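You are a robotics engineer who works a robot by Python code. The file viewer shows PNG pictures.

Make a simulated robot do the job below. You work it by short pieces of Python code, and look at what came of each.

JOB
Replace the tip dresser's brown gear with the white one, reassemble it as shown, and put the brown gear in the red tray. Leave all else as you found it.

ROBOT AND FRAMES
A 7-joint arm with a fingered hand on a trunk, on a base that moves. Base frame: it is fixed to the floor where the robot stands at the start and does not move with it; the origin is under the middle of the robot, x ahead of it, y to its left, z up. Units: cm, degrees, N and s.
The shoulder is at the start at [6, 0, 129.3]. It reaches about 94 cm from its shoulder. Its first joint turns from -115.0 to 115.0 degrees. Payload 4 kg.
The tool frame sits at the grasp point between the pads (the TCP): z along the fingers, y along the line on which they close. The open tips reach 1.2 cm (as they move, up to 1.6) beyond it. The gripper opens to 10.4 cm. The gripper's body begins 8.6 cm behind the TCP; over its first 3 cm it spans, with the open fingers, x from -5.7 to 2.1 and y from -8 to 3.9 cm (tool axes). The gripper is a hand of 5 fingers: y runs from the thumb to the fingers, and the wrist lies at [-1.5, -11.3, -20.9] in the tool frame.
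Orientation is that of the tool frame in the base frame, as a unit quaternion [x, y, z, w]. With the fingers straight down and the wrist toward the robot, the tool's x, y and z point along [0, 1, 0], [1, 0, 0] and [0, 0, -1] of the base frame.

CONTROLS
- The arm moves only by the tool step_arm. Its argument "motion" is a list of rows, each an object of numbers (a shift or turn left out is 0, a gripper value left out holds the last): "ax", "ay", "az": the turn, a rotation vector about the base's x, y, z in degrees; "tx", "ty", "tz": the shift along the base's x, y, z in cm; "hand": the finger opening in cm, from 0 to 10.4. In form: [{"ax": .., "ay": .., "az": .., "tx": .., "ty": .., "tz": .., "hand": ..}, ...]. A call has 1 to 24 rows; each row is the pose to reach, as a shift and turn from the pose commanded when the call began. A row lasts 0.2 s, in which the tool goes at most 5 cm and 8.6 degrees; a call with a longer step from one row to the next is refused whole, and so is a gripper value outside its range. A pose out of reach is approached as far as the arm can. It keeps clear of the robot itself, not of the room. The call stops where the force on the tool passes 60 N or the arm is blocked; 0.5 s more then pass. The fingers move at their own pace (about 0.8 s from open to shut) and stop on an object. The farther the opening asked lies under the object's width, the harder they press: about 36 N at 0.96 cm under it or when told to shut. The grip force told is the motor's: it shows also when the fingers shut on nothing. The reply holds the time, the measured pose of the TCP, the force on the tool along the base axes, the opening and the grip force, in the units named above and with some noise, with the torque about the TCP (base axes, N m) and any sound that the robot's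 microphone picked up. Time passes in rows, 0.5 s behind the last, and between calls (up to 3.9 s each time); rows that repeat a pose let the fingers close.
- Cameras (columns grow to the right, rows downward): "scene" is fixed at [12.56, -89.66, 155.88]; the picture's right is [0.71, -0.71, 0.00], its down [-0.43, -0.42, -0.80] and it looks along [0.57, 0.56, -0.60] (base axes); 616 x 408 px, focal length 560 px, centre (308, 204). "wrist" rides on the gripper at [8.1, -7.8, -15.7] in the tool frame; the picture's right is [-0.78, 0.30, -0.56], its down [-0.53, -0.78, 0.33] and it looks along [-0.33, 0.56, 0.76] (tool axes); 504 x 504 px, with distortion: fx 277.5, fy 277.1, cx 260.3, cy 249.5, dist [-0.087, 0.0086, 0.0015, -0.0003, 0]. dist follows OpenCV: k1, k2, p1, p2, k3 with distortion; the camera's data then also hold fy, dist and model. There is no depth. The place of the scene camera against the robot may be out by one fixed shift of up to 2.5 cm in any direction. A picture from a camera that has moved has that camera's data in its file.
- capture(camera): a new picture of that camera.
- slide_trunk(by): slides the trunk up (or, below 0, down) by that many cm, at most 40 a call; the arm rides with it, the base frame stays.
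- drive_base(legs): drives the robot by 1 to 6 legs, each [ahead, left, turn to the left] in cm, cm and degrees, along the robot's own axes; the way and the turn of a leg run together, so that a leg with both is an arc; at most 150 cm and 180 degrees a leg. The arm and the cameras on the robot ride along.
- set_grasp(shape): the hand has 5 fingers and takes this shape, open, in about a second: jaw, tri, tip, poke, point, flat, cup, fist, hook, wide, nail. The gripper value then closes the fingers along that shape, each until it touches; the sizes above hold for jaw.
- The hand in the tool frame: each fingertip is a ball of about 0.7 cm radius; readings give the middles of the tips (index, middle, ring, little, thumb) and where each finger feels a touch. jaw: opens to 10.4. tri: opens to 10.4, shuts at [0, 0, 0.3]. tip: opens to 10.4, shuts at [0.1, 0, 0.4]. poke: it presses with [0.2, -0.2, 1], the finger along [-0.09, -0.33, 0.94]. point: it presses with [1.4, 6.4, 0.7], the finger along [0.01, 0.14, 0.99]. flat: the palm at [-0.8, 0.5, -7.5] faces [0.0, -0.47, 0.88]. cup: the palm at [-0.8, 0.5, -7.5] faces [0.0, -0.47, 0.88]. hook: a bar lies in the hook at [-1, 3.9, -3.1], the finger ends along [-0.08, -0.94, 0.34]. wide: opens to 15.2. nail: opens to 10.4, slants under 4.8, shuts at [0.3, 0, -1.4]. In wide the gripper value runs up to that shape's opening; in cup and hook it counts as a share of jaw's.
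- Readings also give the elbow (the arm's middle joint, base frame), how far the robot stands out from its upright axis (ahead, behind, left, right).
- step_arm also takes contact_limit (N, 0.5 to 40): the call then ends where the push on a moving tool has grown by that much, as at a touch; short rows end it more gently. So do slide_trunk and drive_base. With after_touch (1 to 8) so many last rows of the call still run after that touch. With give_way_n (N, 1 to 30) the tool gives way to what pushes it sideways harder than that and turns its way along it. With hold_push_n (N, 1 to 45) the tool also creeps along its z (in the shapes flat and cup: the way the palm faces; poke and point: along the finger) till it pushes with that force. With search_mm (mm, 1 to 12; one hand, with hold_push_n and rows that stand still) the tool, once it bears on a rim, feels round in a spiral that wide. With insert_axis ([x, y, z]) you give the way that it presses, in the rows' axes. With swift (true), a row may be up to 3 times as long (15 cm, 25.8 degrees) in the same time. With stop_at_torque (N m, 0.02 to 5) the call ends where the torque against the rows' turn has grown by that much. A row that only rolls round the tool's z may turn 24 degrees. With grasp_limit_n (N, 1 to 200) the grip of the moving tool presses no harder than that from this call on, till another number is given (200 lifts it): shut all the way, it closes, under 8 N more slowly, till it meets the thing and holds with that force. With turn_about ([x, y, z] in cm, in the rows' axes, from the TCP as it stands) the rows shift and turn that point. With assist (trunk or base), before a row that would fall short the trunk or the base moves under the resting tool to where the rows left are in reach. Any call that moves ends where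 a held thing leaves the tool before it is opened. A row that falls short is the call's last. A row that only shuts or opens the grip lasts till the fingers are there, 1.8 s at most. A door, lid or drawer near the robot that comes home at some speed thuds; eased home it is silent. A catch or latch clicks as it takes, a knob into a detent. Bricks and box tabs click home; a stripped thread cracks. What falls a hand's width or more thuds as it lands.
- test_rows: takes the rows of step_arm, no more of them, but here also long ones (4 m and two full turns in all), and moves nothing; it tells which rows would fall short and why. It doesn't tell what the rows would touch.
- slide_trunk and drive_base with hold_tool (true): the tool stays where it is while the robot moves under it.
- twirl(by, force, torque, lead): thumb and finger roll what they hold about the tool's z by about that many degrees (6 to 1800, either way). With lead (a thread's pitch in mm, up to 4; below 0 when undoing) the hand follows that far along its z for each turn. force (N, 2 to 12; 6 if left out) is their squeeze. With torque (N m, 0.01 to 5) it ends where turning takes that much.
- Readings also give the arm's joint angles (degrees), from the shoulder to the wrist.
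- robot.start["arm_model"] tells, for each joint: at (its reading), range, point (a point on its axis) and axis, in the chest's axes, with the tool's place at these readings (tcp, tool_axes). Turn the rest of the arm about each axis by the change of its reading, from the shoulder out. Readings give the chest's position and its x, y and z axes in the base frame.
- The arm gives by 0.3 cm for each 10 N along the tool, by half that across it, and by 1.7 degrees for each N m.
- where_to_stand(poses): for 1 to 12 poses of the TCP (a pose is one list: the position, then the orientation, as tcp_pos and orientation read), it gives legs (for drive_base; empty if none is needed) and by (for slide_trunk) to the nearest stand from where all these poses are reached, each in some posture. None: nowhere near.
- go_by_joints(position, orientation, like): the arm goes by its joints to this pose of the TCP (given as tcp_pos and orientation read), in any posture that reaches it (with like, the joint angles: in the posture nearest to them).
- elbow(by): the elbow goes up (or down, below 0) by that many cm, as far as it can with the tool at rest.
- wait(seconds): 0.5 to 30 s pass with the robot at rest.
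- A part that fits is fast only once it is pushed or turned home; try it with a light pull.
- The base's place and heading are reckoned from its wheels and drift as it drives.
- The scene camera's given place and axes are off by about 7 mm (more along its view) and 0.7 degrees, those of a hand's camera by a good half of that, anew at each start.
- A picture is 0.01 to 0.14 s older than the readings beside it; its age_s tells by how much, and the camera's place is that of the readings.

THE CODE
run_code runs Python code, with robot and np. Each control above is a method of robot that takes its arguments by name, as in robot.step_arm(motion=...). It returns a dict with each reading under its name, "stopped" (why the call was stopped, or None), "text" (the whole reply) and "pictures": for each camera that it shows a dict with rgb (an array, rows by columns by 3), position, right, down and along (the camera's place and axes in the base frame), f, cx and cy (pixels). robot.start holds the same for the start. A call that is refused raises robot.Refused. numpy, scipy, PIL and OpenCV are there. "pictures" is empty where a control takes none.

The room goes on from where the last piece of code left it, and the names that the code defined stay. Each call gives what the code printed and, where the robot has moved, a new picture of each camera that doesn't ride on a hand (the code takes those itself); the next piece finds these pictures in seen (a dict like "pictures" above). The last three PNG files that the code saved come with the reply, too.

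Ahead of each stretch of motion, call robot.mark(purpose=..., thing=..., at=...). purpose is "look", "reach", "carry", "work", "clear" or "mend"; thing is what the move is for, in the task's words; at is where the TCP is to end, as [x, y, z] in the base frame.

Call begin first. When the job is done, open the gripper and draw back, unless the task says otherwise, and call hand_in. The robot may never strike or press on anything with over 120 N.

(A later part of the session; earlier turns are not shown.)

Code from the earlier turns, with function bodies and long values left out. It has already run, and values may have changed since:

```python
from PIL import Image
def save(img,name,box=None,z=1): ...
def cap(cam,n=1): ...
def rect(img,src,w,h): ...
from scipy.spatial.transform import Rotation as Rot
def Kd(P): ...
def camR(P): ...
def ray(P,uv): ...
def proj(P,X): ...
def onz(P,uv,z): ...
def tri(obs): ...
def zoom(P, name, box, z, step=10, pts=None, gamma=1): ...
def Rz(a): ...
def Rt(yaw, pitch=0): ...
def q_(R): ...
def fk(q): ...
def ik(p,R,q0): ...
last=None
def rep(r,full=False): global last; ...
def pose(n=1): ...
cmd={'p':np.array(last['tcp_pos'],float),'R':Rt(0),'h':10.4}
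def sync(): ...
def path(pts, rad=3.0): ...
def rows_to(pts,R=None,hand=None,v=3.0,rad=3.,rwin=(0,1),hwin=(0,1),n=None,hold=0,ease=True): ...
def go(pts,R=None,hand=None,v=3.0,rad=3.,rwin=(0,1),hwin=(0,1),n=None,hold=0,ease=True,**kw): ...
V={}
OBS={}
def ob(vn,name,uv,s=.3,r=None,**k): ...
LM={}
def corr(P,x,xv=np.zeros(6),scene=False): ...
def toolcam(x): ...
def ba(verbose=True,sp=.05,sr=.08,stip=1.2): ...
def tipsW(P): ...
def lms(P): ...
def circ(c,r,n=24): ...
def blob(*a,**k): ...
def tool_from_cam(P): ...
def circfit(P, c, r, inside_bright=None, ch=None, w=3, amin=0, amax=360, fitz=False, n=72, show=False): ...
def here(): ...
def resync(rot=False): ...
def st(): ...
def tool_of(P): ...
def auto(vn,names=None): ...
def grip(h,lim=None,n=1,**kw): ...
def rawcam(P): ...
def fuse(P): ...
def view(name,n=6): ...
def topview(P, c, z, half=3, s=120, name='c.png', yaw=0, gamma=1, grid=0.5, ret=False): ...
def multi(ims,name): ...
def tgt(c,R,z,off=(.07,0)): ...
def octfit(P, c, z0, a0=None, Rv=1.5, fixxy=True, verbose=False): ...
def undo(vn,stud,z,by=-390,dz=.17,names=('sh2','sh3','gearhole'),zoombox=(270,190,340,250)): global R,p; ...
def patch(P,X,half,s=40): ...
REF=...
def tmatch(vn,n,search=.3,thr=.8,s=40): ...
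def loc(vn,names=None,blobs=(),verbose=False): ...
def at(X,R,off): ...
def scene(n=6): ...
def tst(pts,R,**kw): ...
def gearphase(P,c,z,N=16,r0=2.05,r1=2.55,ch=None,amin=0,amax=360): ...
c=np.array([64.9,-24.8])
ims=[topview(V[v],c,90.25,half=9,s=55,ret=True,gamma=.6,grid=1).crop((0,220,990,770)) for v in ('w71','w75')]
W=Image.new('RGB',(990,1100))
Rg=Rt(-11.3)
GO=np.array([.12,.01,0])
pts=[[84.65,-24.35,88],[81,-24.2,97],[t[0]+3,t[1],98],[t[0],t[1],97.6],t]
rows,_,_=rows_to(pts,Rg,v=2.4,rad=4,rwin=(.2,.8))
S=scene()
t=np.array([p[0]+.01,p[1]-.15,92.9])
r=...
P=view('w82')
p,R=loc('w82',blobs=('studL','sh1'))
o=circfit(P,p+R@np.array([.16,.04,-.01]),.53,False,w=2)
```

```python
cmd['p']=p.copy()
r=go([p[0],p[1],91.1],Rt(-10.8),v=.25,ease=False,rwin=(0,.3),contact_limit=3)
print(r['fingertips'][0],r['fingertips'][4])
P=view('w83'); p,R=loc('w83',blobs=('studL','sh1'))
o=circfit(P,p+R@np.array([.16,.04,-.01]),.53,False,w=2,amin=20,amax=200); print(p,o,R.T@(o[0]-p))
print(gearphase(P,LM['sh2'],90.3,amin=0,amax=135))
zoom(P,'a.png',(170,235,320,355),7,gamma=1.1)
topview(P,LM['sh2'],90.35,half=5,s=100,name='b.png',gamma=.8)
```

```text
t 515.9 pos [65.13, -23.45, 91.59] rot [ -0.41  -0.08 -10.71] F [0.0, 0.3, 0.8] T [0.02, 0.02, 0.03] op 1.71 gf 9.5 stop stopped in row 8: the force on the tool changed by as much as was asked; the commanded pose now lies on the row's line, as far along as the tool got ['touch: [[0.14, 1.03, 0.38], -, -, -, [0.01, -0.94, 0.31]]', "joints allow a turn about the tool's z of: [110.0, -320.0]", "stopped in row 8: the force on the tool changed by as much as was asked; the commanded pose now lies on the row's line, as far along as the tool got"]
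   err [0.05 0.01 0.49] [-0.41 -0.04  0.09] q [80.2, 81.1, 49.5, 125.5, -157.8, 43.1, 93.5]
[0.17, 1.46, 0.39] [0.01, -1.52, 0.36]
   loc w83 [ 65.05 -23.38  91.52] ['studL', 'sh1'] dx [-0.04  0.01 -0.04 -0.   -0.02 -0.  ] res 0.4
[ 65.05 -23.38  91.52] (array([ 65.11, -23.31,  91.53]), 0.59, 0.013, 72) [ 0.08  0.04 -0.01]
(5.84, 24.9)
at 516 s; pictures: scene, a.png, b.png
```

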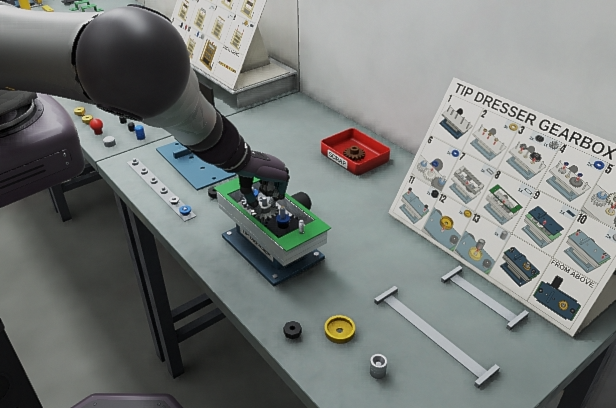

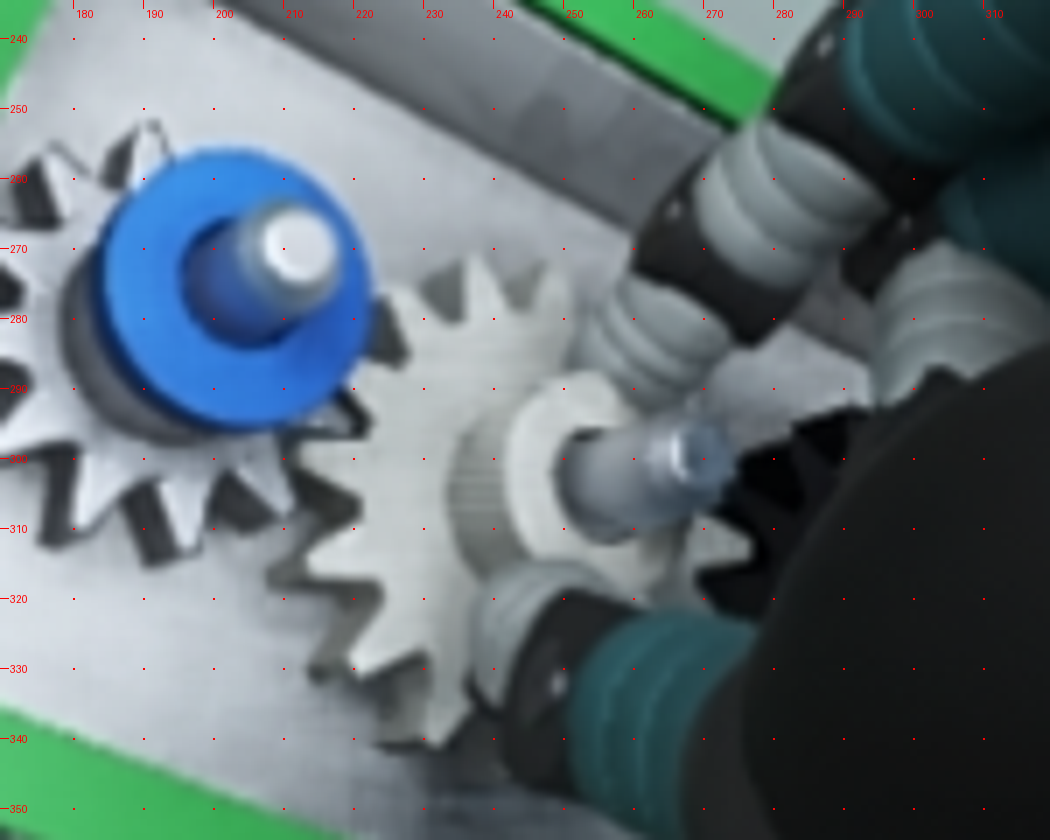

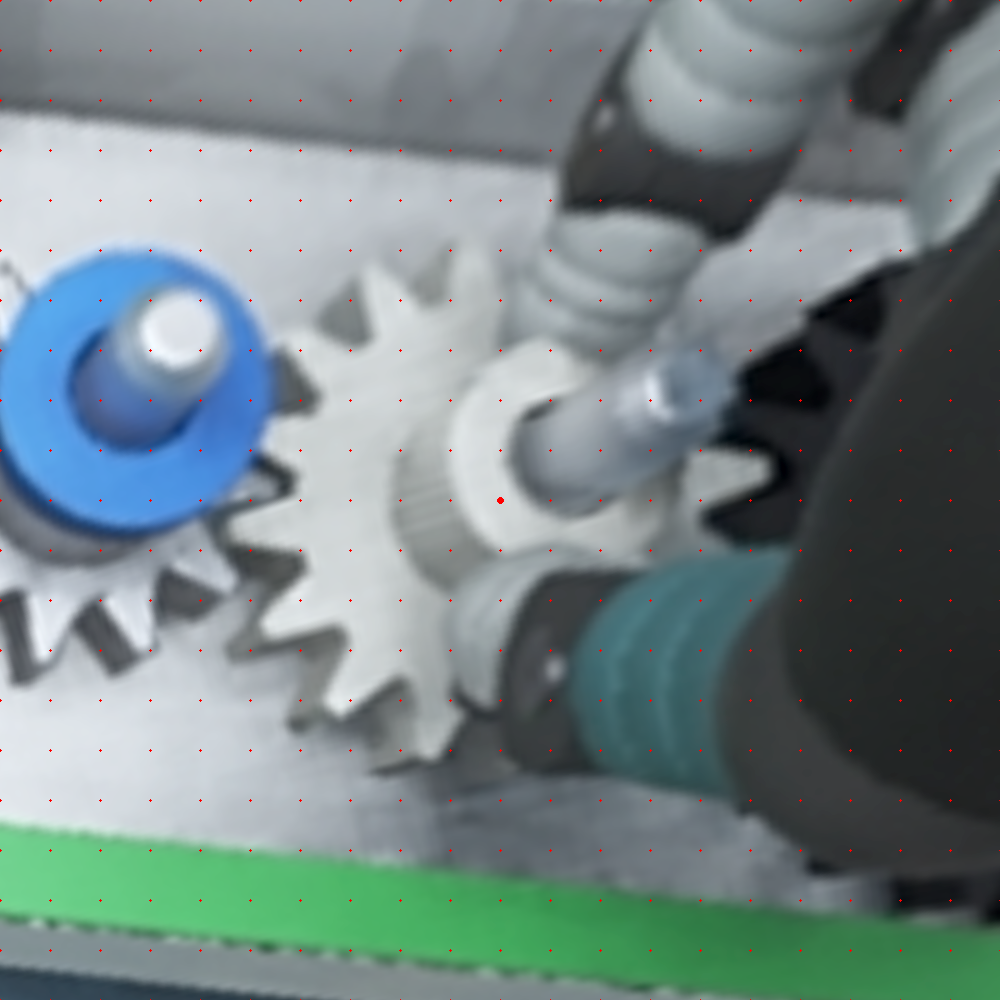

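```python
robot.mark(purpose='clear',thing='white gear',at=[65.1,-23.4,95])
cmd['p']=p.copy()
r=grip(2.7)
r=go([65.08,-23.38,95.2],v=1.5,hand=3.3,hwin=(.3,1))
P=view('w84'); p,R=loc('w84',blobs=('studL','sh1'))
print(circfit(P,[65.11,-23.3,91.45],1.07,True,w=1.5,amin=60,amax=220))
print(gearphase(P,LM['sh2'],90.35,amin=45,amax=200))
ims=[topview(V[v],LM['sh2'],90.35,half=5,s=70,ret=True,gamma=.8) for v in ('w71','w84')]
W=Image.new('RGB',(1400,700))
for i,im in enumerate(ims): W.paste(im,(i*700,0))
W.save('a.png')
cmd['p']=p.copy()
Rp=Rt(-22); t=tgt([59.23,-4.14],Rp,85.3,(.06,0))
pts=[[65.1,-23.4,98.5],[60.5,-8,98.5],[t[0],t[1],90],t]
rows,_,_=rows_to(pts,Rp,v=3.2,rad=3,rwin=(.1,.6)); print(len(rows),robot.test_rows(motion=rows)['text'].split('\n')[0])
```

```text
t 517.4 pos [65.14, -23.45, 91.61] rot [ -0.41  -0.08 -10.71] F [-0.5, -0.6, -0.3] T [0.0, 0.0, -0.01] op 2.74 gf 0.1 stop None ['mean force: [-0.03, 0.22, 0.22]', "joints allow a turn about the tool's z of: [110.0, -320.0]"]
   tips [[0.04, 2.11, 0.37], [0.03, -2.05, 0.31]]
t 518.7 pos [65.2, -23.46, 95.25] rot [ -0.41  -0.08 -10.71] F [-0.8, -0.8, 0.0] T [0.01, -0.02, 0.0] op 3.25 gf 0.0 stop None ["joints allow a turn about the tool's z of: [110.0, -330.0]"]
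   err [ 0.12 -0.08  0.05] [-0.41 -0.04  0.09] q [80.8, 74.3, 53.0, 128.3, -151.2, 41.3, 92.7]
   loc w84 [ 65.18 -23.49  95.23] ['studL', 'sh1'] dx [-0.02 -0.04 -0.    0.02 -0.01  0.  ] res 0.3
(array([ 65.12, -23.3 ,  91.45]), 1.093, 0.008, 72)
(5.65, 31.14)
14 every row is in reach
at 519 s; pictures: scene, a.png
```

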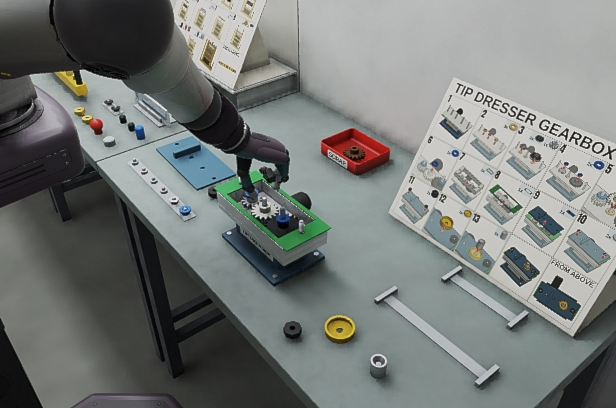

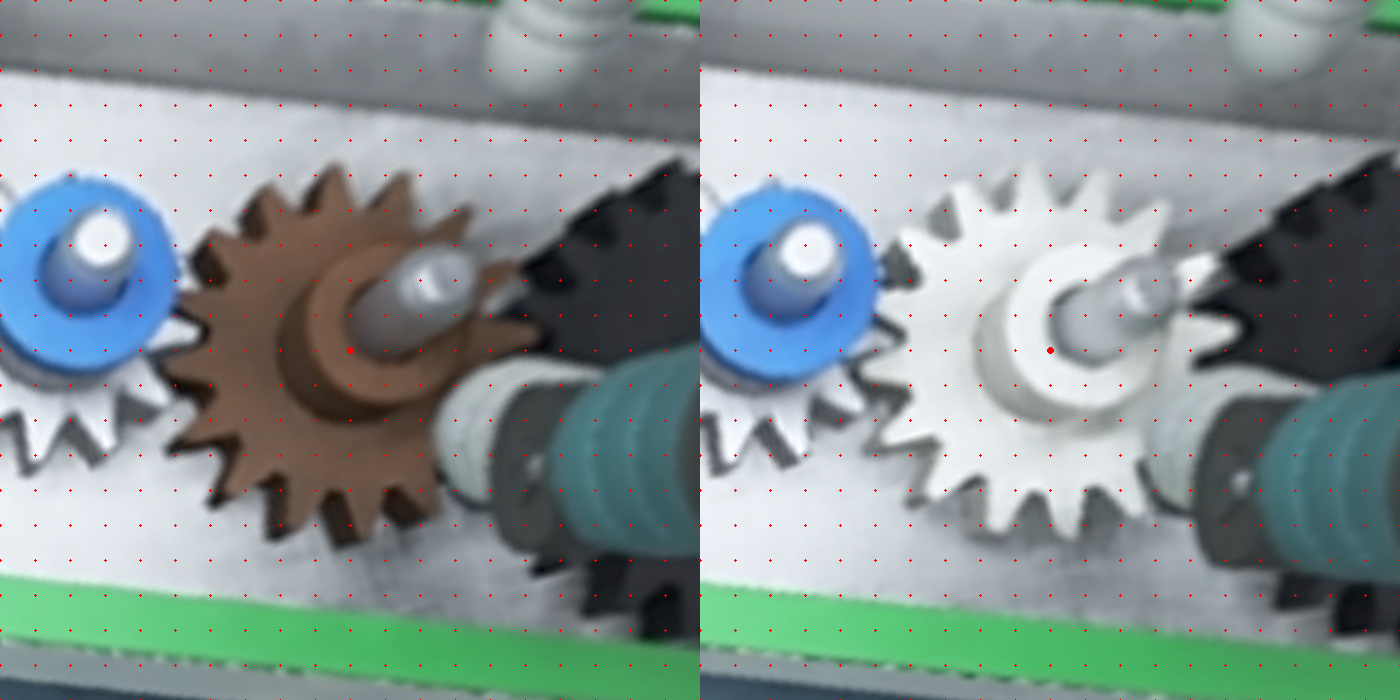

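```python
robot.mark(purpose='reach',thing='blue spacer',at=[float(t[0]),float(t[1]),83.5])
r=go(pts,Rp,v=3.2,rad=3,rwin=(.1,.6))
P=view('w85'); p,R=loc('w85')
o=circfit(P,[59.23,-4.14,83.42],1.24,True,ch=[-1,0,1],w=3); print(o,R.T@(o[0]-p))
print(r['fingertips'][0],r['fingertips'][4])
zoom(P,'a.png',(150,235,290,345),8)
```

```text
t 522.7 pos [59.18, -4.2, 85.24] rot [  0.     0.   -21.92] F [0.2, 0.7, -1.0] T [-0.02, 0.02, 0.0] op 3.25 gf 0.0 stop None ["joints allow a turn about the tool's z of: [20.0, -10.0]"]
   err [-0.03 -0.   -0.06] [0.   0.   0.08] q [40.2, 100.0, 41.5, 129.0, -161.7, 86.8, 134.3]
   loc w85 [59.11 -4.12 85.2 ] ['qNR', 'qFR'] dx [-0.01  0.06  0.   -0.03 -0.   -0.04] res 0.3
(array([59.16, -4.11, 83.42]), 1.27, 0.008, 64) [0.02 0.05 1.78]
[-0.03, 2.42, 0.4] [-0.05, -2.46, 0.3]
at 523 s; pictures: scene, a.png
```

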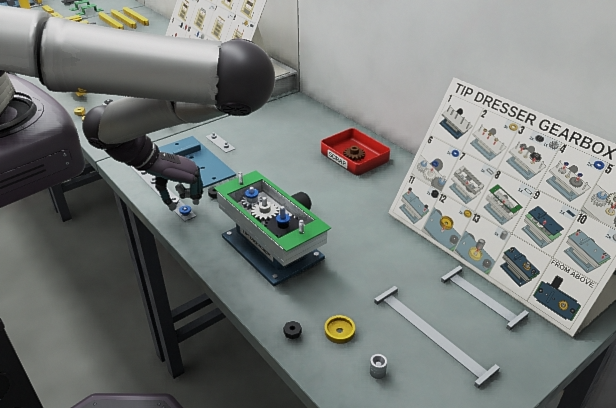

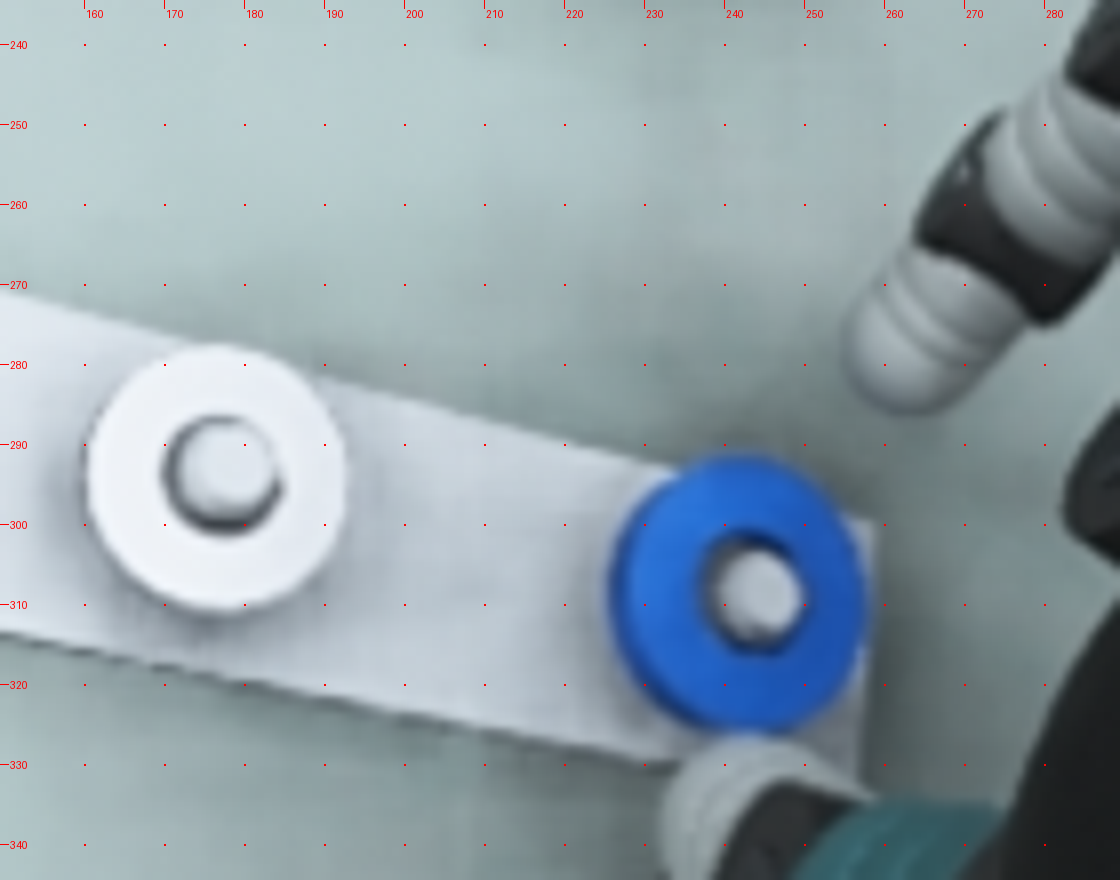

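```python
print(last['elbow'])
cmd['p']=p.copy()
t=tgt(o[0],Rp,83.5,(.0,-.03))
rows,_,_=rows_to([t],Rp,v=.8); print(robot.test_rows(motion=rows)['text'].split('\n')[0])
r=go(t,v=.7,hand=2.9,contact_limit=4)
P=view('w86'); p,R=loc('w86')
o=circfit(P,[59.2,-4.14,83.42],1.24,True,ch=[-1,0,1],w=3); print(o,R.T@(o[0]-p))
print(r['fingertips'][0],r['fingertips'][4])
zoom(P,'a.png',(150,235,290,345),8)
```

```text
[55.4, -31.32, 122.55]
every row is in reach
t 524.0 pos [58.89, -4.21, 83.66] rot [  0.     0.   -22.02] F [-0.3, 0.4, 0.1] T [0.03, 0.0, 0.01] op 2.76 gf 0.1 stop None ["joints allow a turn about the tool's z of: [20.0, -10.0]"]
   err [-0.3  -0.08  0.16] [ 0.    0.   -0.02] q [39.8, 101.5, 39.7, 126.9, -163.4, 85.9, 135.0]
   loc w86 [59.01 -4.21 83.68] ['qNR', 'qFR'] dx [ 0.01  0.06  0.02 -0.03  0.01 -0.04] res 0.5
(array([59.1 , -4.17, 83.42]), 1.273, 0.007, 62) [0.07 0.07 0.26]
[-0.06, 2.12, 0.39] [-0.01, -2.3, 0.31]
at 524 s; pictures: scene, a.png
```

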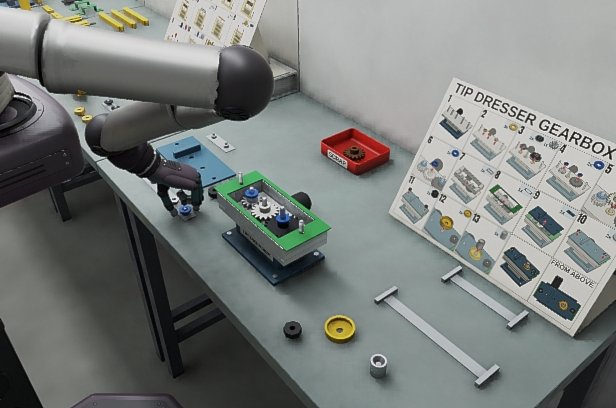

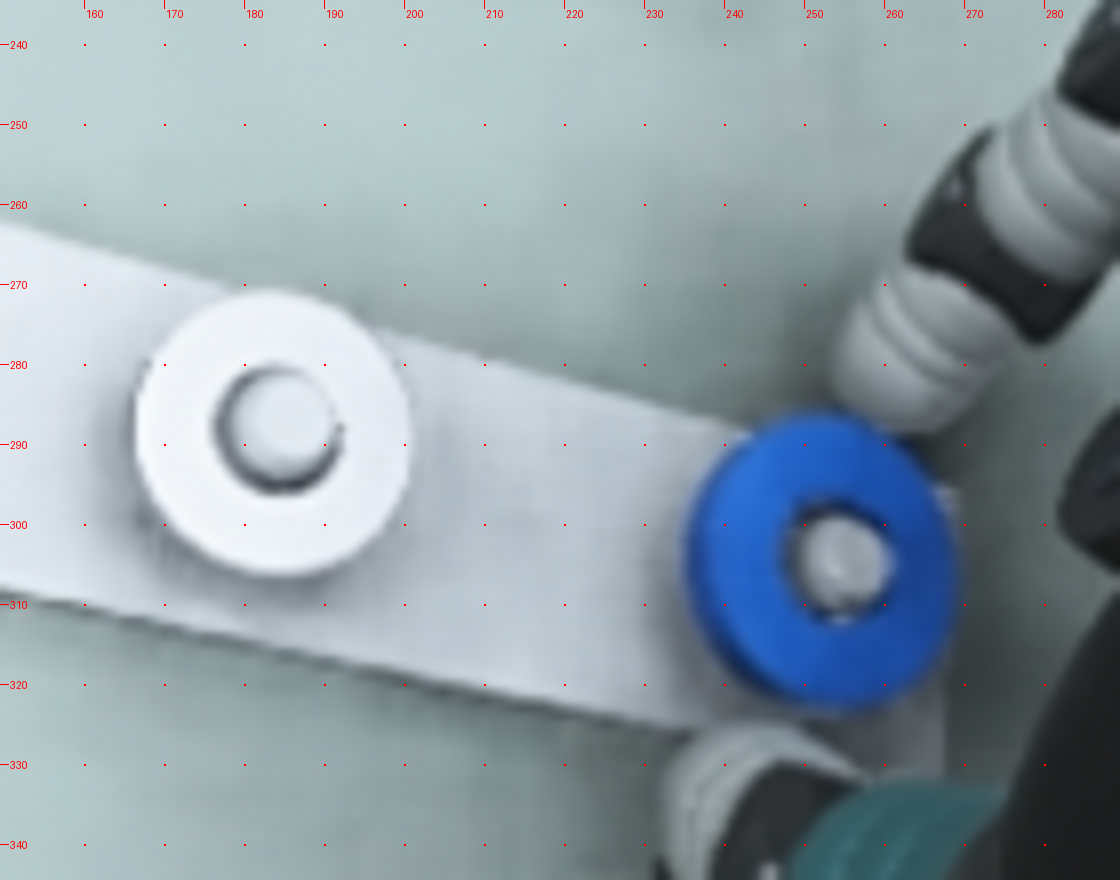

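```python
cmd['p']=p.copy(); Rp=Rt(-24)
t=tgt(o[0],Rp,83.47,(.0,-.03))
r=go(t,Rp,n=1,hand=1.6,grasp_limit_n=4,hold=4,ease=False)
print(r['fingertips'][0],r['fingertips'][4])
P=view('w87'); p,R=loc('w87')
o=circfit(P,[59.2,-4.14,83.42],1.24,True,ch=[-1,0,1],w=3); print(o,R.T@(o[0]-p))
zoom(P,'a.png',(150,235,290,345),8)
```

```text
t 525.2 pos [59.25, -4.12, 83.39] rot [ -0.08   0.08 -23.67] F [-2.1, -1.4, 1.4] T [0.01, 0.01, 0.0] op 1.8 gf 3.3 stop None ['mean force: [-1.0, -0.56, 0.66]', 'touch: [[0.23, 1.23, 0.47], -, -, -, [-0.12, -1.27, 0.32]]', "joints allow a turn about the tool's z of: [10.0, -10.0]"]
   err [ 0.12  0.06 -0.08] [-0.06  0.1   0.33] q [39.6, 102.4, 40.5, 126.1, -162.4, 86.9, 135.6]
[0.05, 1.58, 0.38] [0.05, -1.9, 0.35]
   loc w87 [59.27 -4.09 83.41] ['qNR'] dx [-0.    0.04  0.   -0.02  0.   -0.03] res 0.4
(array([59.25, -4.09, 83.42]), 1.262, 0.009, 60) [-0.   -0.02 -0.01]
at 525 s; pictures: scene, a.png
```

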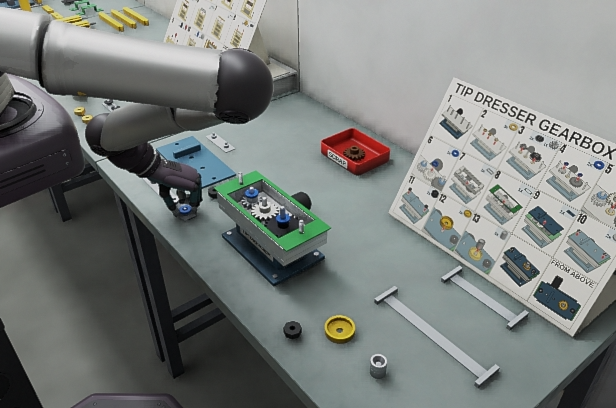

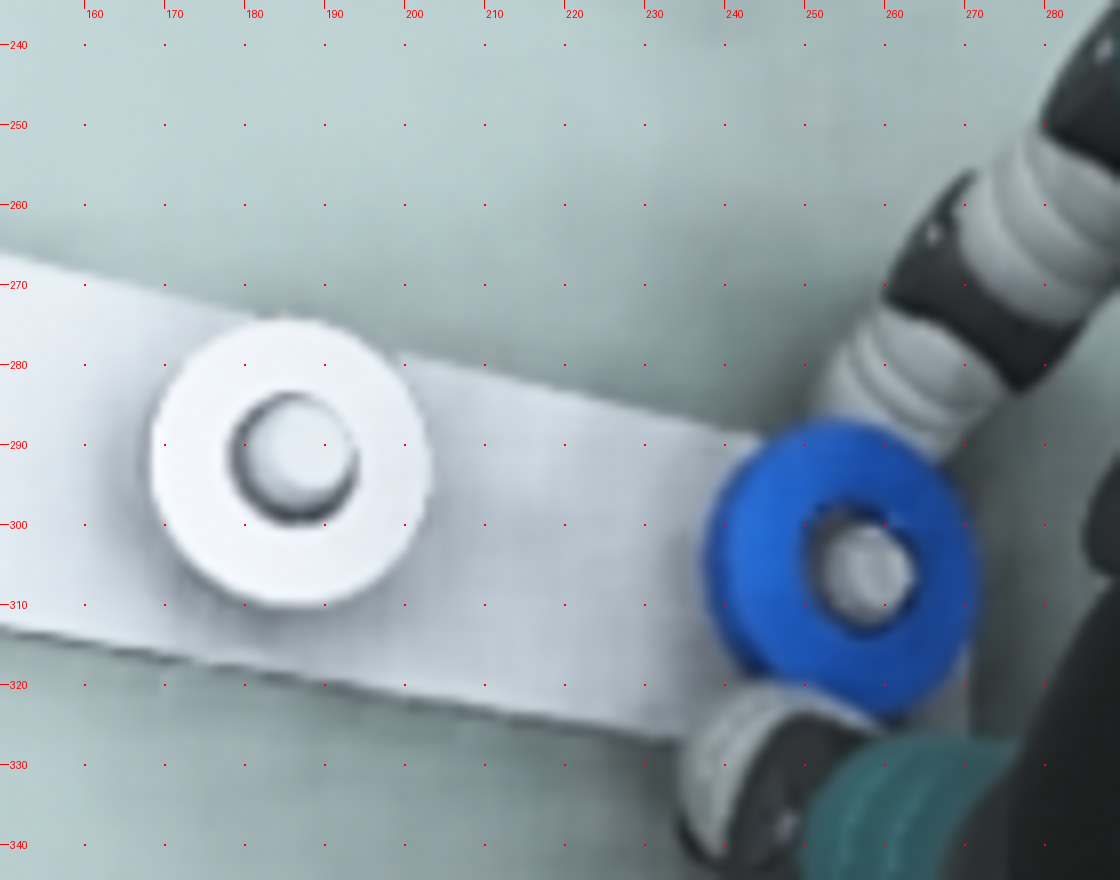

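```python
cmd['p']=p.copy()
SO=np.array([0.02,-.03,.5]); Rg=Rt(-12)
t=at([65.11,-23.3,93.75],Rg,SO)
robot.mark(purpose='carry',thing='blue spacer',at=[float(t[0]),float(t[1]),92.05])
r=go([[59.17,-4.13,83.7],[59.17,-4.13,84.7]],v=.4,ease=False,rad=.1)
print(r['fingertips'][0],r['fingertips'][4],r['touch'])
if r['opening']>1.6:
    pts=[[59.2,-4.2,90],[60.5,-8,97.6],[t[0],t[1],97.6],t]
    rows,_,_=rows_to(pts,Rg,v=2.6,rad=3,rwin=(.4,.85)); tt=robot.test_rows(motion=rows)['text'].split('\n')[0]; print(len(rows),tt)
    if tt.startswith('every'):
        r=go(pts,Rg,v=2.6,rad=3,rwin=(.4,.85))
P=view('w88'); p,R=loc('w88',blobs=('studL','sh1'))
c0=p+R@np.array([0.02,-.03,0])
o=circfit(P,c0,1.24,True,ch=[-1,0,1],w=4); print(o,R.T@(o[0]-p))
o2=circfit(P,o[0],.54,False,ch=[-1,0,1],w=2); print(o2,R.T@(o2[0]-p))
zoom(P,'a.png',(170,235,320,355),7,pts=proj(P,circ(LM['sh2'],.31,12)))
```

```text
t 526.4 pos [59.24, -4.13, 84.46] rot [ -0.08   0.08 -23.67] F [0.0, -0.3, 0.0] T [-0.01, -0.01, 0.0] op 1.8 gf 3.4 stop None ['touch: [[0.2, 1.29, 0.4], -, -, -, [-0.04, -1.28, 0.31]]', "joints allow a turn about the tool's z of: [20.0, -10.0]"]
   err [ 0.07  0.   -0.24] [-0.06  0.1   0.33] q [39.9, 101.2, 41.5, 127.8, -161.3, 87.6, 135.3]
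[0.05, 1.58, 0.38] [0.05, -1.9, 0.35] [[0.2, 1.29, 0.4], None, None, None, [-0.04, -1.28, 0.31]]
17 every row is in reach
t 531.0 pos [65.31, -23.32, 94.19] rot [ -0.32  -0.16 -11.86] F [-0.2, 0.0, -0.2] T [0.0, 0.0, -0.01] op 1.77 gf 3.7 stop None ['touch: [[0.23, 1.19, 0.41], -, -, -, [0.04, -1.12, 0.26]]', "joints allow a turn about the tool's z of: [110.0, -330.0]"]
   err [ 0.17  0.01 -0.06] [-0.34 -0.13  0.14] q [77.7, 73.9, 49.5, 127.7, -155.3, 41.7, 99.2]
   loc w88 [ 65.25 -23.34  94.15] ['studL', 'sh1'] dx [-0.06 -0.01 -0.01  0.01 -0.03  0.01] res 0.2
(array([ 65.28, -23.18,  94.15]), 1.259, 0.013, 62) [ 0.16  0.01 -0.  ]
(array([ 65.29, -23.16,  94.15]), 0.542, 0.008, 61) [ 0.19  0.   -0.  ]
at 531 s; pictures: scene, a.png
```

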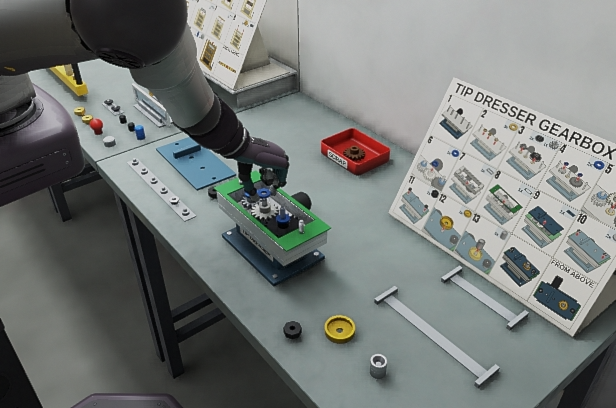

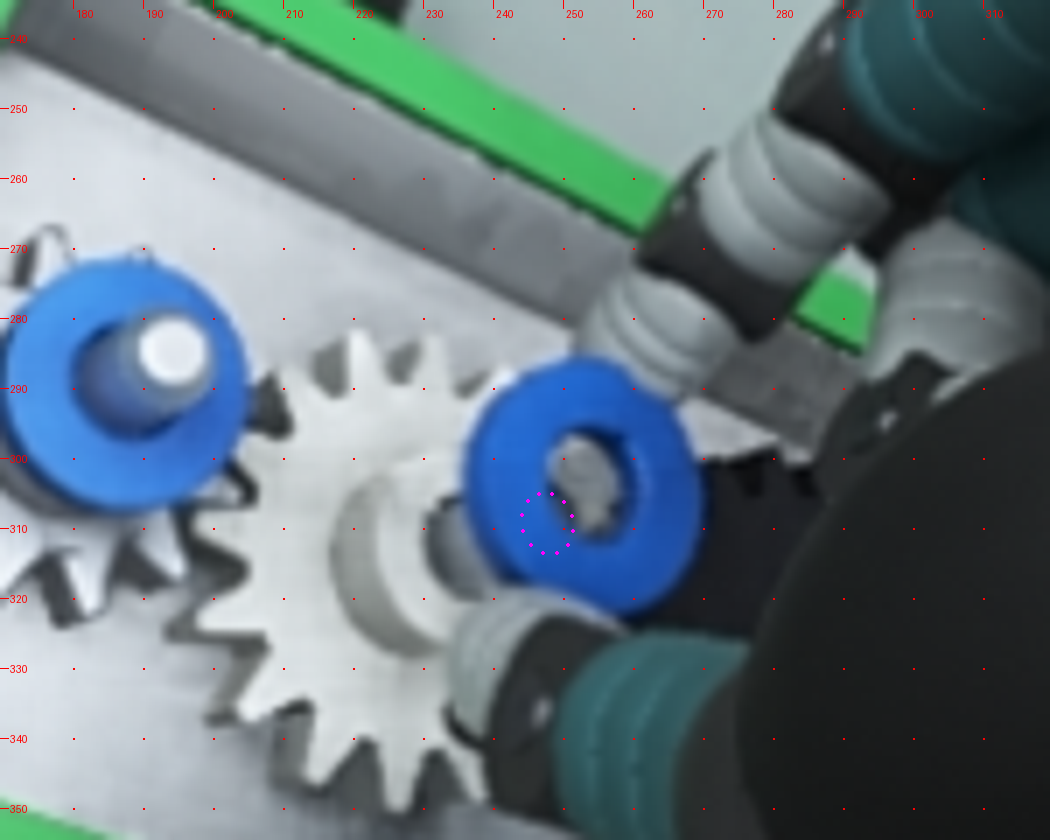

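```python
cmd['p']=p.copy()
t=np.array([p[0]-.17,p[1]-.13,91.85])
r=go([[t[0],t[1],93.9],[t[0],t[1],93.1]],v=.22,rad=.12,ease=False,contact_limit=2.0)
P=view('w89'); p,R=loc('w89',blobs=('studL','sh1'))
c0=p+R@np.array([0.17,0,0])
o=circfit(P,c0,1.24,True,ch=[-1,0,1],w=4); print(o,R.T@(o[0]-p))
zoom(P,'a.png',(170,235,320,355),7,pts=proj(P,circ(LM['sh2'],.31,12)))
```

```text
t 532.7 pos [64.95, -23.51, 93.16] rot [ -0.32  -0.16 -11.93] F [0.7, 0.4, 0.6] T [0.03, 0.01, 0.01] op 1.74 gf 3.7 stop None ['touch: [[0.16, 1.35, 0.4], -, -, -, [0.0, -1.18, 0.28]]', "joints allow a turn about the tool's z of: [110.0, -330.0]"]
   err [-0.13 -0.04  0.06] [-0.34 -0.13  0.07] q [78.3, 75.8, 48.6, 127.2, -157.3, 42.1, 99.2]
   loc w89 [ 64.95 -23.49  93.19] ['studL', 'sh1'] dx [-0.05 -0.03 -0.01  0.02 -0.02  0.  ] res 0.4
(array([ 65.09, -23.39,  93.19]), 1.239, 0.02, 61) [0.13 0.11 0.  ]
at 533 s; pictures: scene, a.png
```

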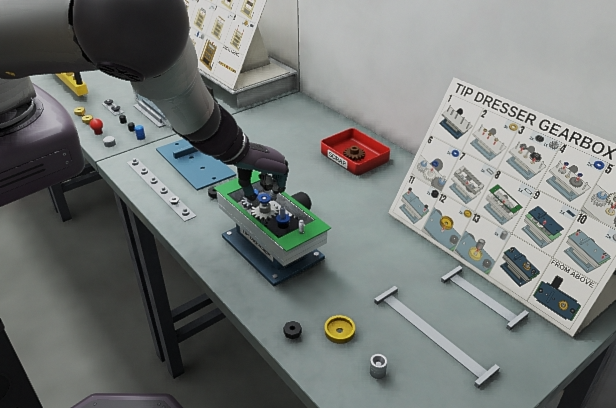

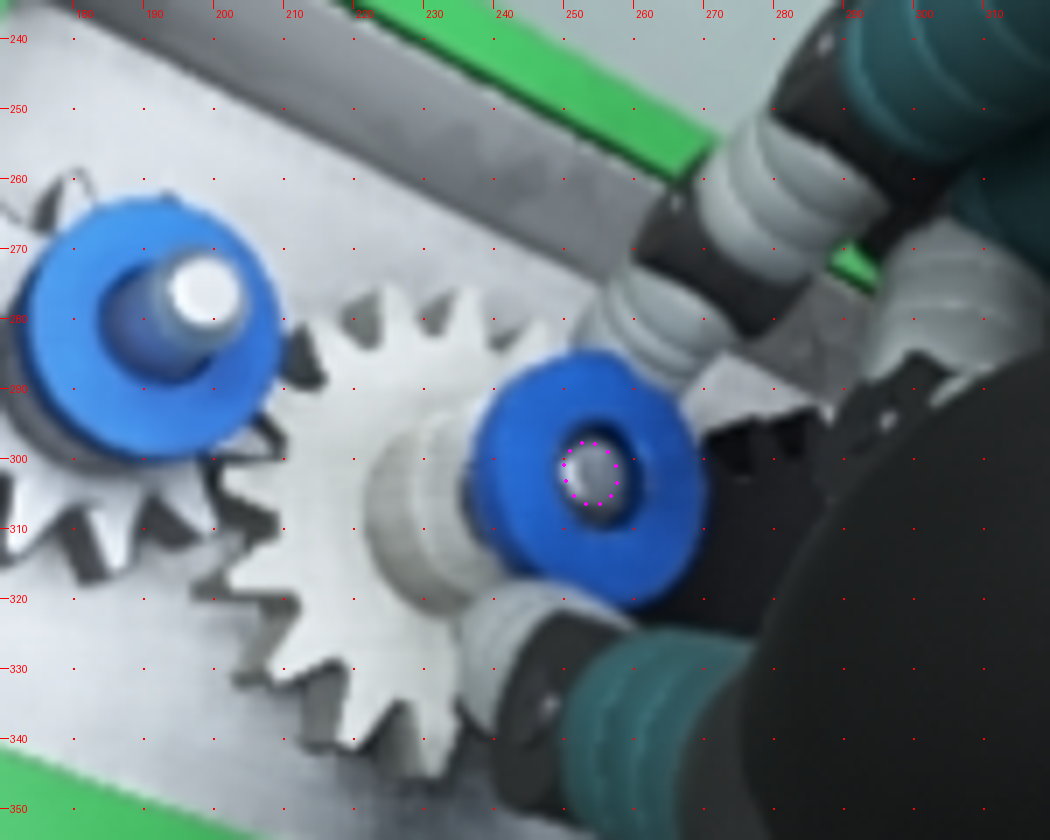

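```python
cmd['p']=p.copy()
t=np.array([p[0]+.05,p[1]+.05,91.85])
r=go([[t[0],t[1],92.9],t],v=.25,rad=.1,ease=False,contact_limit=2.0)
P=view('w90'); p,R=loc('w90',blobs=('studL','sh1'))
c0=p+R@np.array([0.15,0,0])
o=circfit(P,c0,1.24,True,ch=[-1,0,1],w=4); print(o,R.T@(o[0]-p))
if p[2]<92.2:
    robot.mark(purpose='clear',thing='blue spacer',at=[float(x) for x in p])
    cmd['p']=p.copy(); r=grip(3.2)
    P=view('w91'); p,R=loc('w91',blobs=('studL','sh1'))
    print(circfit(P,[65.11,-23.3,92.02],1.24,True,ch=[-1,0,1],w=3))
zoom(P,'a.png',(170,235,320,355),7,pts=proj(P,circ([65.11,-23.3,92.02],1.24,24)))
```

```text
t 534.5 pos [64.97, -23.47, 91.73] rot [ -0.32  -0.16 -11.86] F [0.2, -0.3, 2.2] T [0.03, -0.01, -0.01] op 1.85 gf 4.1 stop None ['touch: [[0.18, 1.3, 0.33], -, -, -, [0.01, -1.18, 0.28]]', "joints allow a turn about the tool's z of: [110.0, -320.0]"]
   err [-0.03 -0.03 -0.12] [-0.34 -0.13  0.14] q [78.0, 78.5, 47.5, 125.8, -159.3, 42.8, 99.1]
   loc w90 [ 65.02 -23.46  91.8 ] ['studL', 'sh1'] dx [ 0.02 -0.02  0.02  0.02  0.01 -0.  ] res 0.3
(array([ 65.19, -23.4 ,  91.8 ]), 1.263, 0.011, 61) [0.09 0.15 0.  ]
t 535.8 pos [65.03, -23.45, 91.72] rot [ -0.32  -0.16 -11.86] F [-0.7, 0.3, -0.6] T [-0.01, 0.01, -0.01] op 3.37 gf 0.0 stop None ['mean force: [0.07, -0.09, 0.67]', "joints allow a turn about the tool's z of: [110.0, -320.0]"]
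   tips [[0.06, 2.44, 0.41], [-0.04, -2.38, 0.29]]
   loc w91 [ 65.03 -23.43  91.74] ['studL', 'sh1'] dx [-0.   -0.02 -0.    0.01  0.   -0.  ] res 0.3
(array([ 65.09, -23.27,  92.02]), 1.256, 0.008, 66)
at 536 s; pictures: scene, a.png
```

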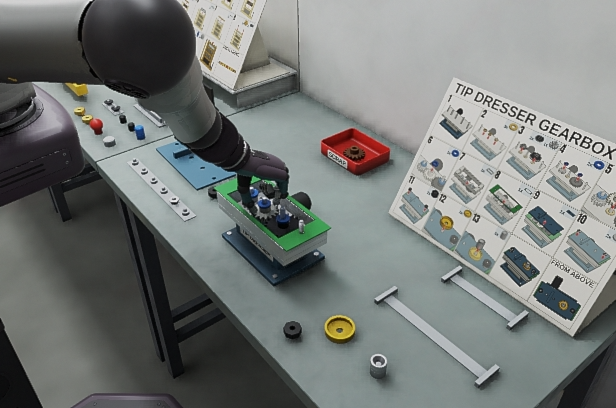

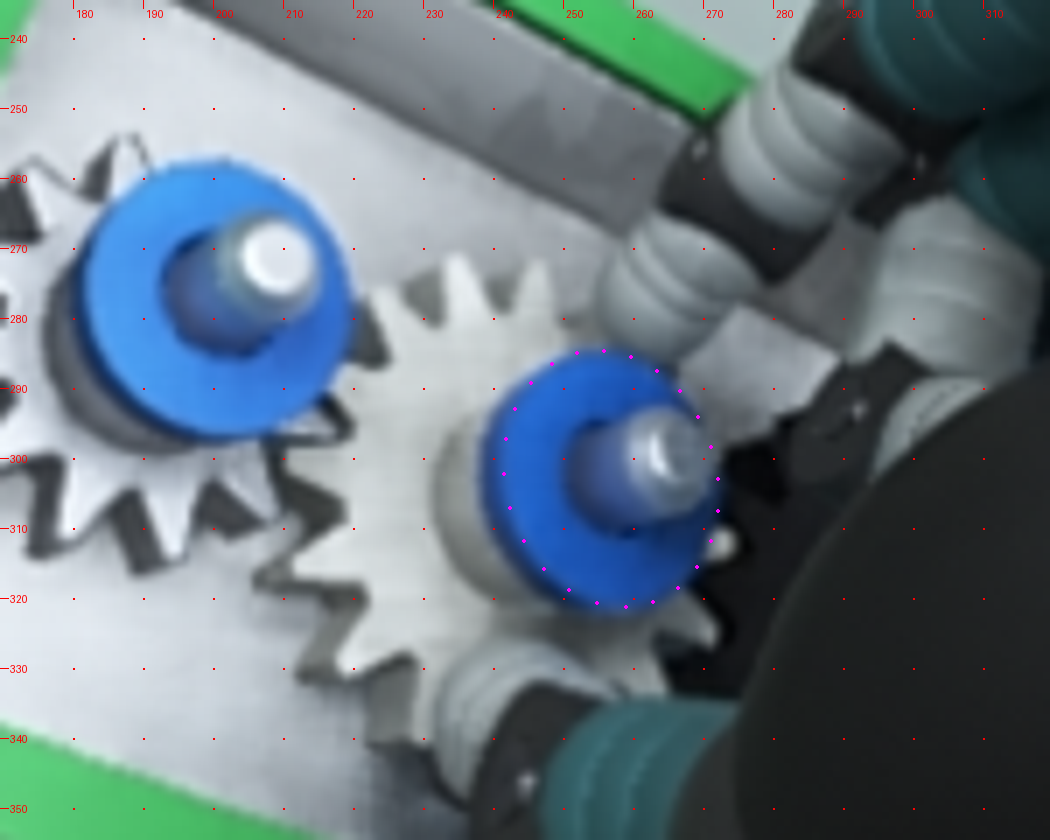

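```python
cmd['p']=p.copy()
def tseq(poses):
    rows=[]
    for pp,RR in poses:
        d=np.array(pp,float)-cmd['p']; w=Rot.from_matrix(RR@cmd['R'].T).as_rotvec(degrees=True)
        rows.append(dict(tx=float(d[0]),ty=float(d[1]),tz=float(d[2]),ax=float(w[0]),ay=float(w[1]),az=float(w[2])))
    return robot.test_rows(motion=rows)['text'].split('\nfingertips')[0]
print(tseq([([65,-23.4,99],cmd['R']),([72.85,15.2,92],Rt(84)),([72.85,15.2,84],Rt(84)),([72.85,15.2,99],Rt(84,-9)),([65.3,-21.2,99],Rt(84,-9)),([65.3,-21.2,94],Rt(84))]))
ims=[topview(V[v],[72.4,11.5],82.55,half=13,s=38,ret=True,grid=1).crop((0,230,988,760)) for v in ('w67','w85')]
W=Image.new('RGB',(988,1060))
for i,im in enumerate(ims): W.paste(im,(0,i*530))
W.save('a.png')
W=Image.new('RGB',(1512,1008))
for i,v in enumerate(['w56','w57','w58','w59','w60','w61']):
    if v in V: W.paste(Image.fromarray(V[v]['rgb']),((i%3)*504,(i//3)*504)); print(v,tool_of(V[v])[0])
W.save('b.png')
```

```text
every row is in reach
w56 [ 65.34 -21.16  98.12]
w57 [72.83 15.2  85.64]
w58 [72.9  15.11 84.21]
w59 [72.89 15.18 84.12]
w60 [72.81 15.26 84.06]
w61 [ 70.48   5.06 100.27]
at 536 s; pictures: scene, a.png, b.png
```

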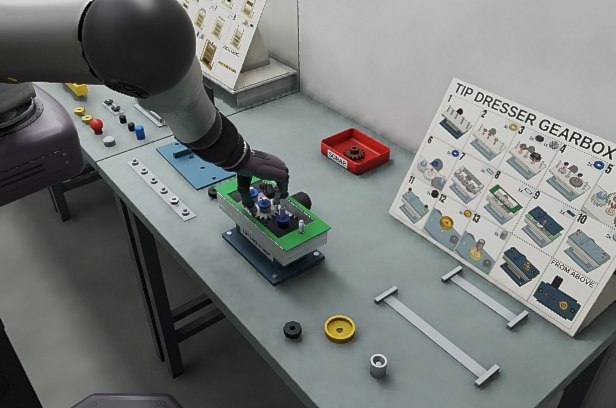

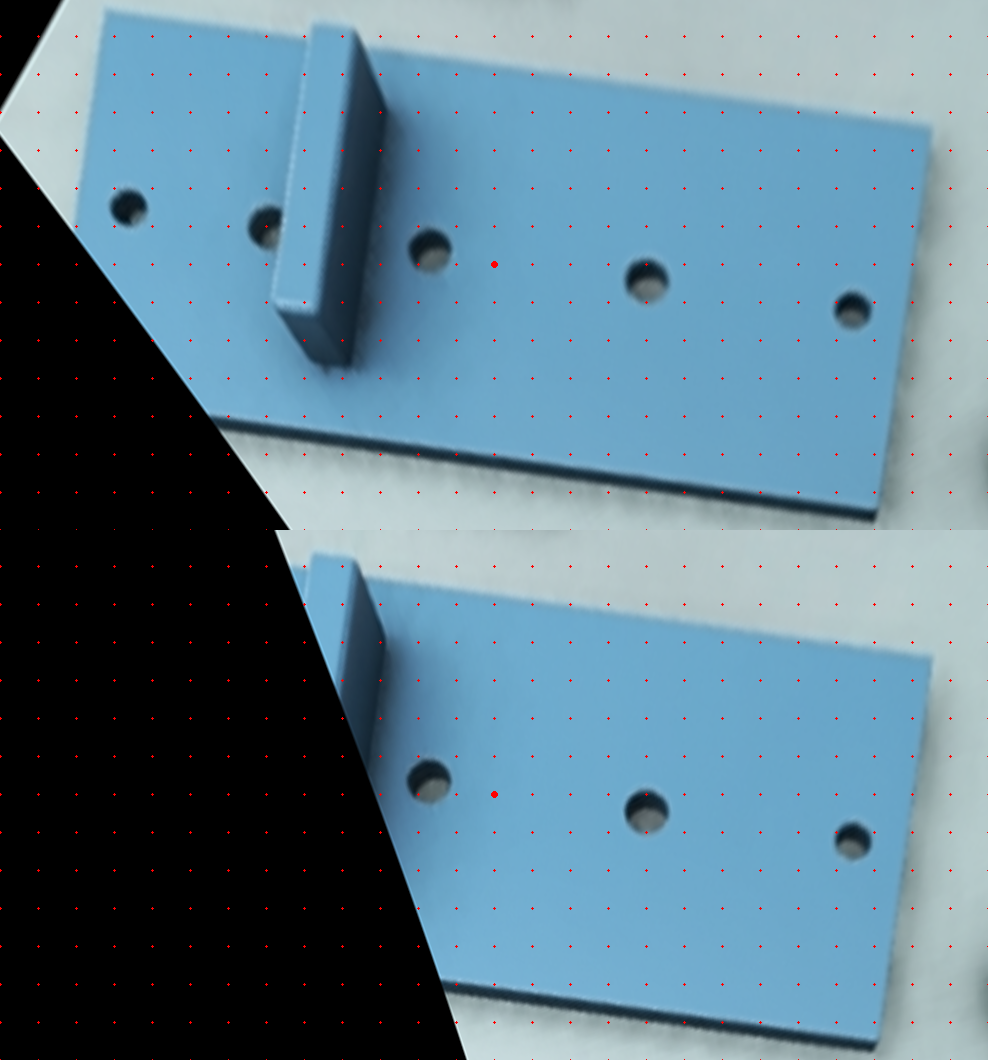

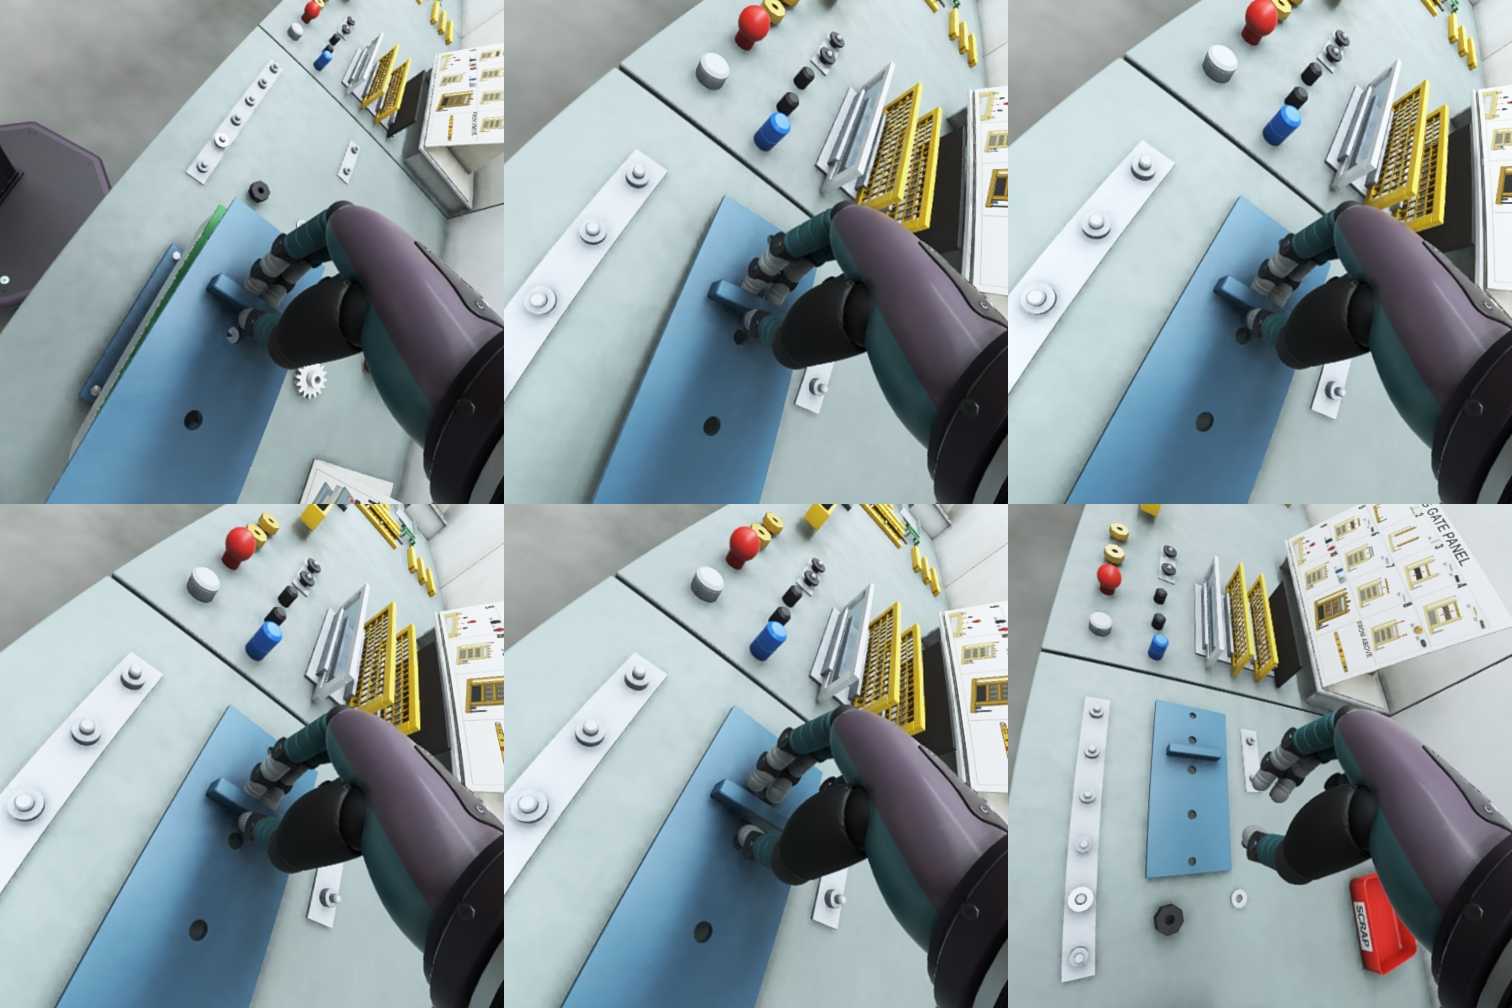

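```python
H0=np.array([[73.9,21.1],[73.35,17.4],[72.77,13.18],[71.95,7.47],[71.2,2.07]]); HR=[.48,.57,.57,.57,.48]
for v in ('w61','w66','w67','w85','w86'):
    P=V[v]; out=[]
    for h,rr in zip(H0,HR):
        uv=proj(P,[h[0],h[1],82.55])[0]
        if not (8<uv[0]<496 and 8<uv[1]<496): out.append(None); continue
        try:
            o=circfit(P,[h[0],h[1],82.55],rr,False,ch=[-1,0,1],w=2); out.append((o[0][:2].round(2).tolist(),o[1]))
        except Exception as e: out.append('x')
    print(v,tool_of(P)[0],out)
S=scene()
ims=[topview(Q,[72.4,11.5],82.55,half=13,s=38,ret=True,grid=1).crop((0,230,988,760)) for Q in (V['w61'],V['w66'])]
W=Image.new('RGB',(988,1060))
for i,im in enumerate(ims): W.paste(im,(0,i*530))
W.save('a.png')
```

```text
w61 [ 70.48   5.06 100.27] [([73.88, 21.15], 0.418), ([73.35, 17.42], 0.516), ([72.74, 13.19], 0.513), ([71.93, 7.47], 0.525), ([71.15, 2.06], 0.438)]
w66 [59.16 -4.08 87.26] [([73.88, 21.1], 0.457), ([73.35, 17.41], 0.546), ([72.75, 13.18], 0.552), ([71.94, 7.47], 0.548), ([71.17, 2.05], 0.452)]
w67 [59.16 -4.08 87.26] [([73.88, 21.1], 0.46), ([73.36, 17.4], 0.551), ([72.75, 13.17], 0.551), ([71.94, 7.48], 0.547), ([71.17, 2.05], 0.455)]
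w85 [59.11 -4.12 85.2 ] [None, None, ([72.73, 13.2], 0.566), ([71.92, 7.48], 0.561), ([71.15, 2.05], 0.463)]
w86 [59.01 -4.21 83.68] [None, None, ([72.69, 13.2], 0.57), ([71.89, 7.46], 0.565), ([71.11, 2.02], 0.465)]
at 536 s; pictures: a.png
```

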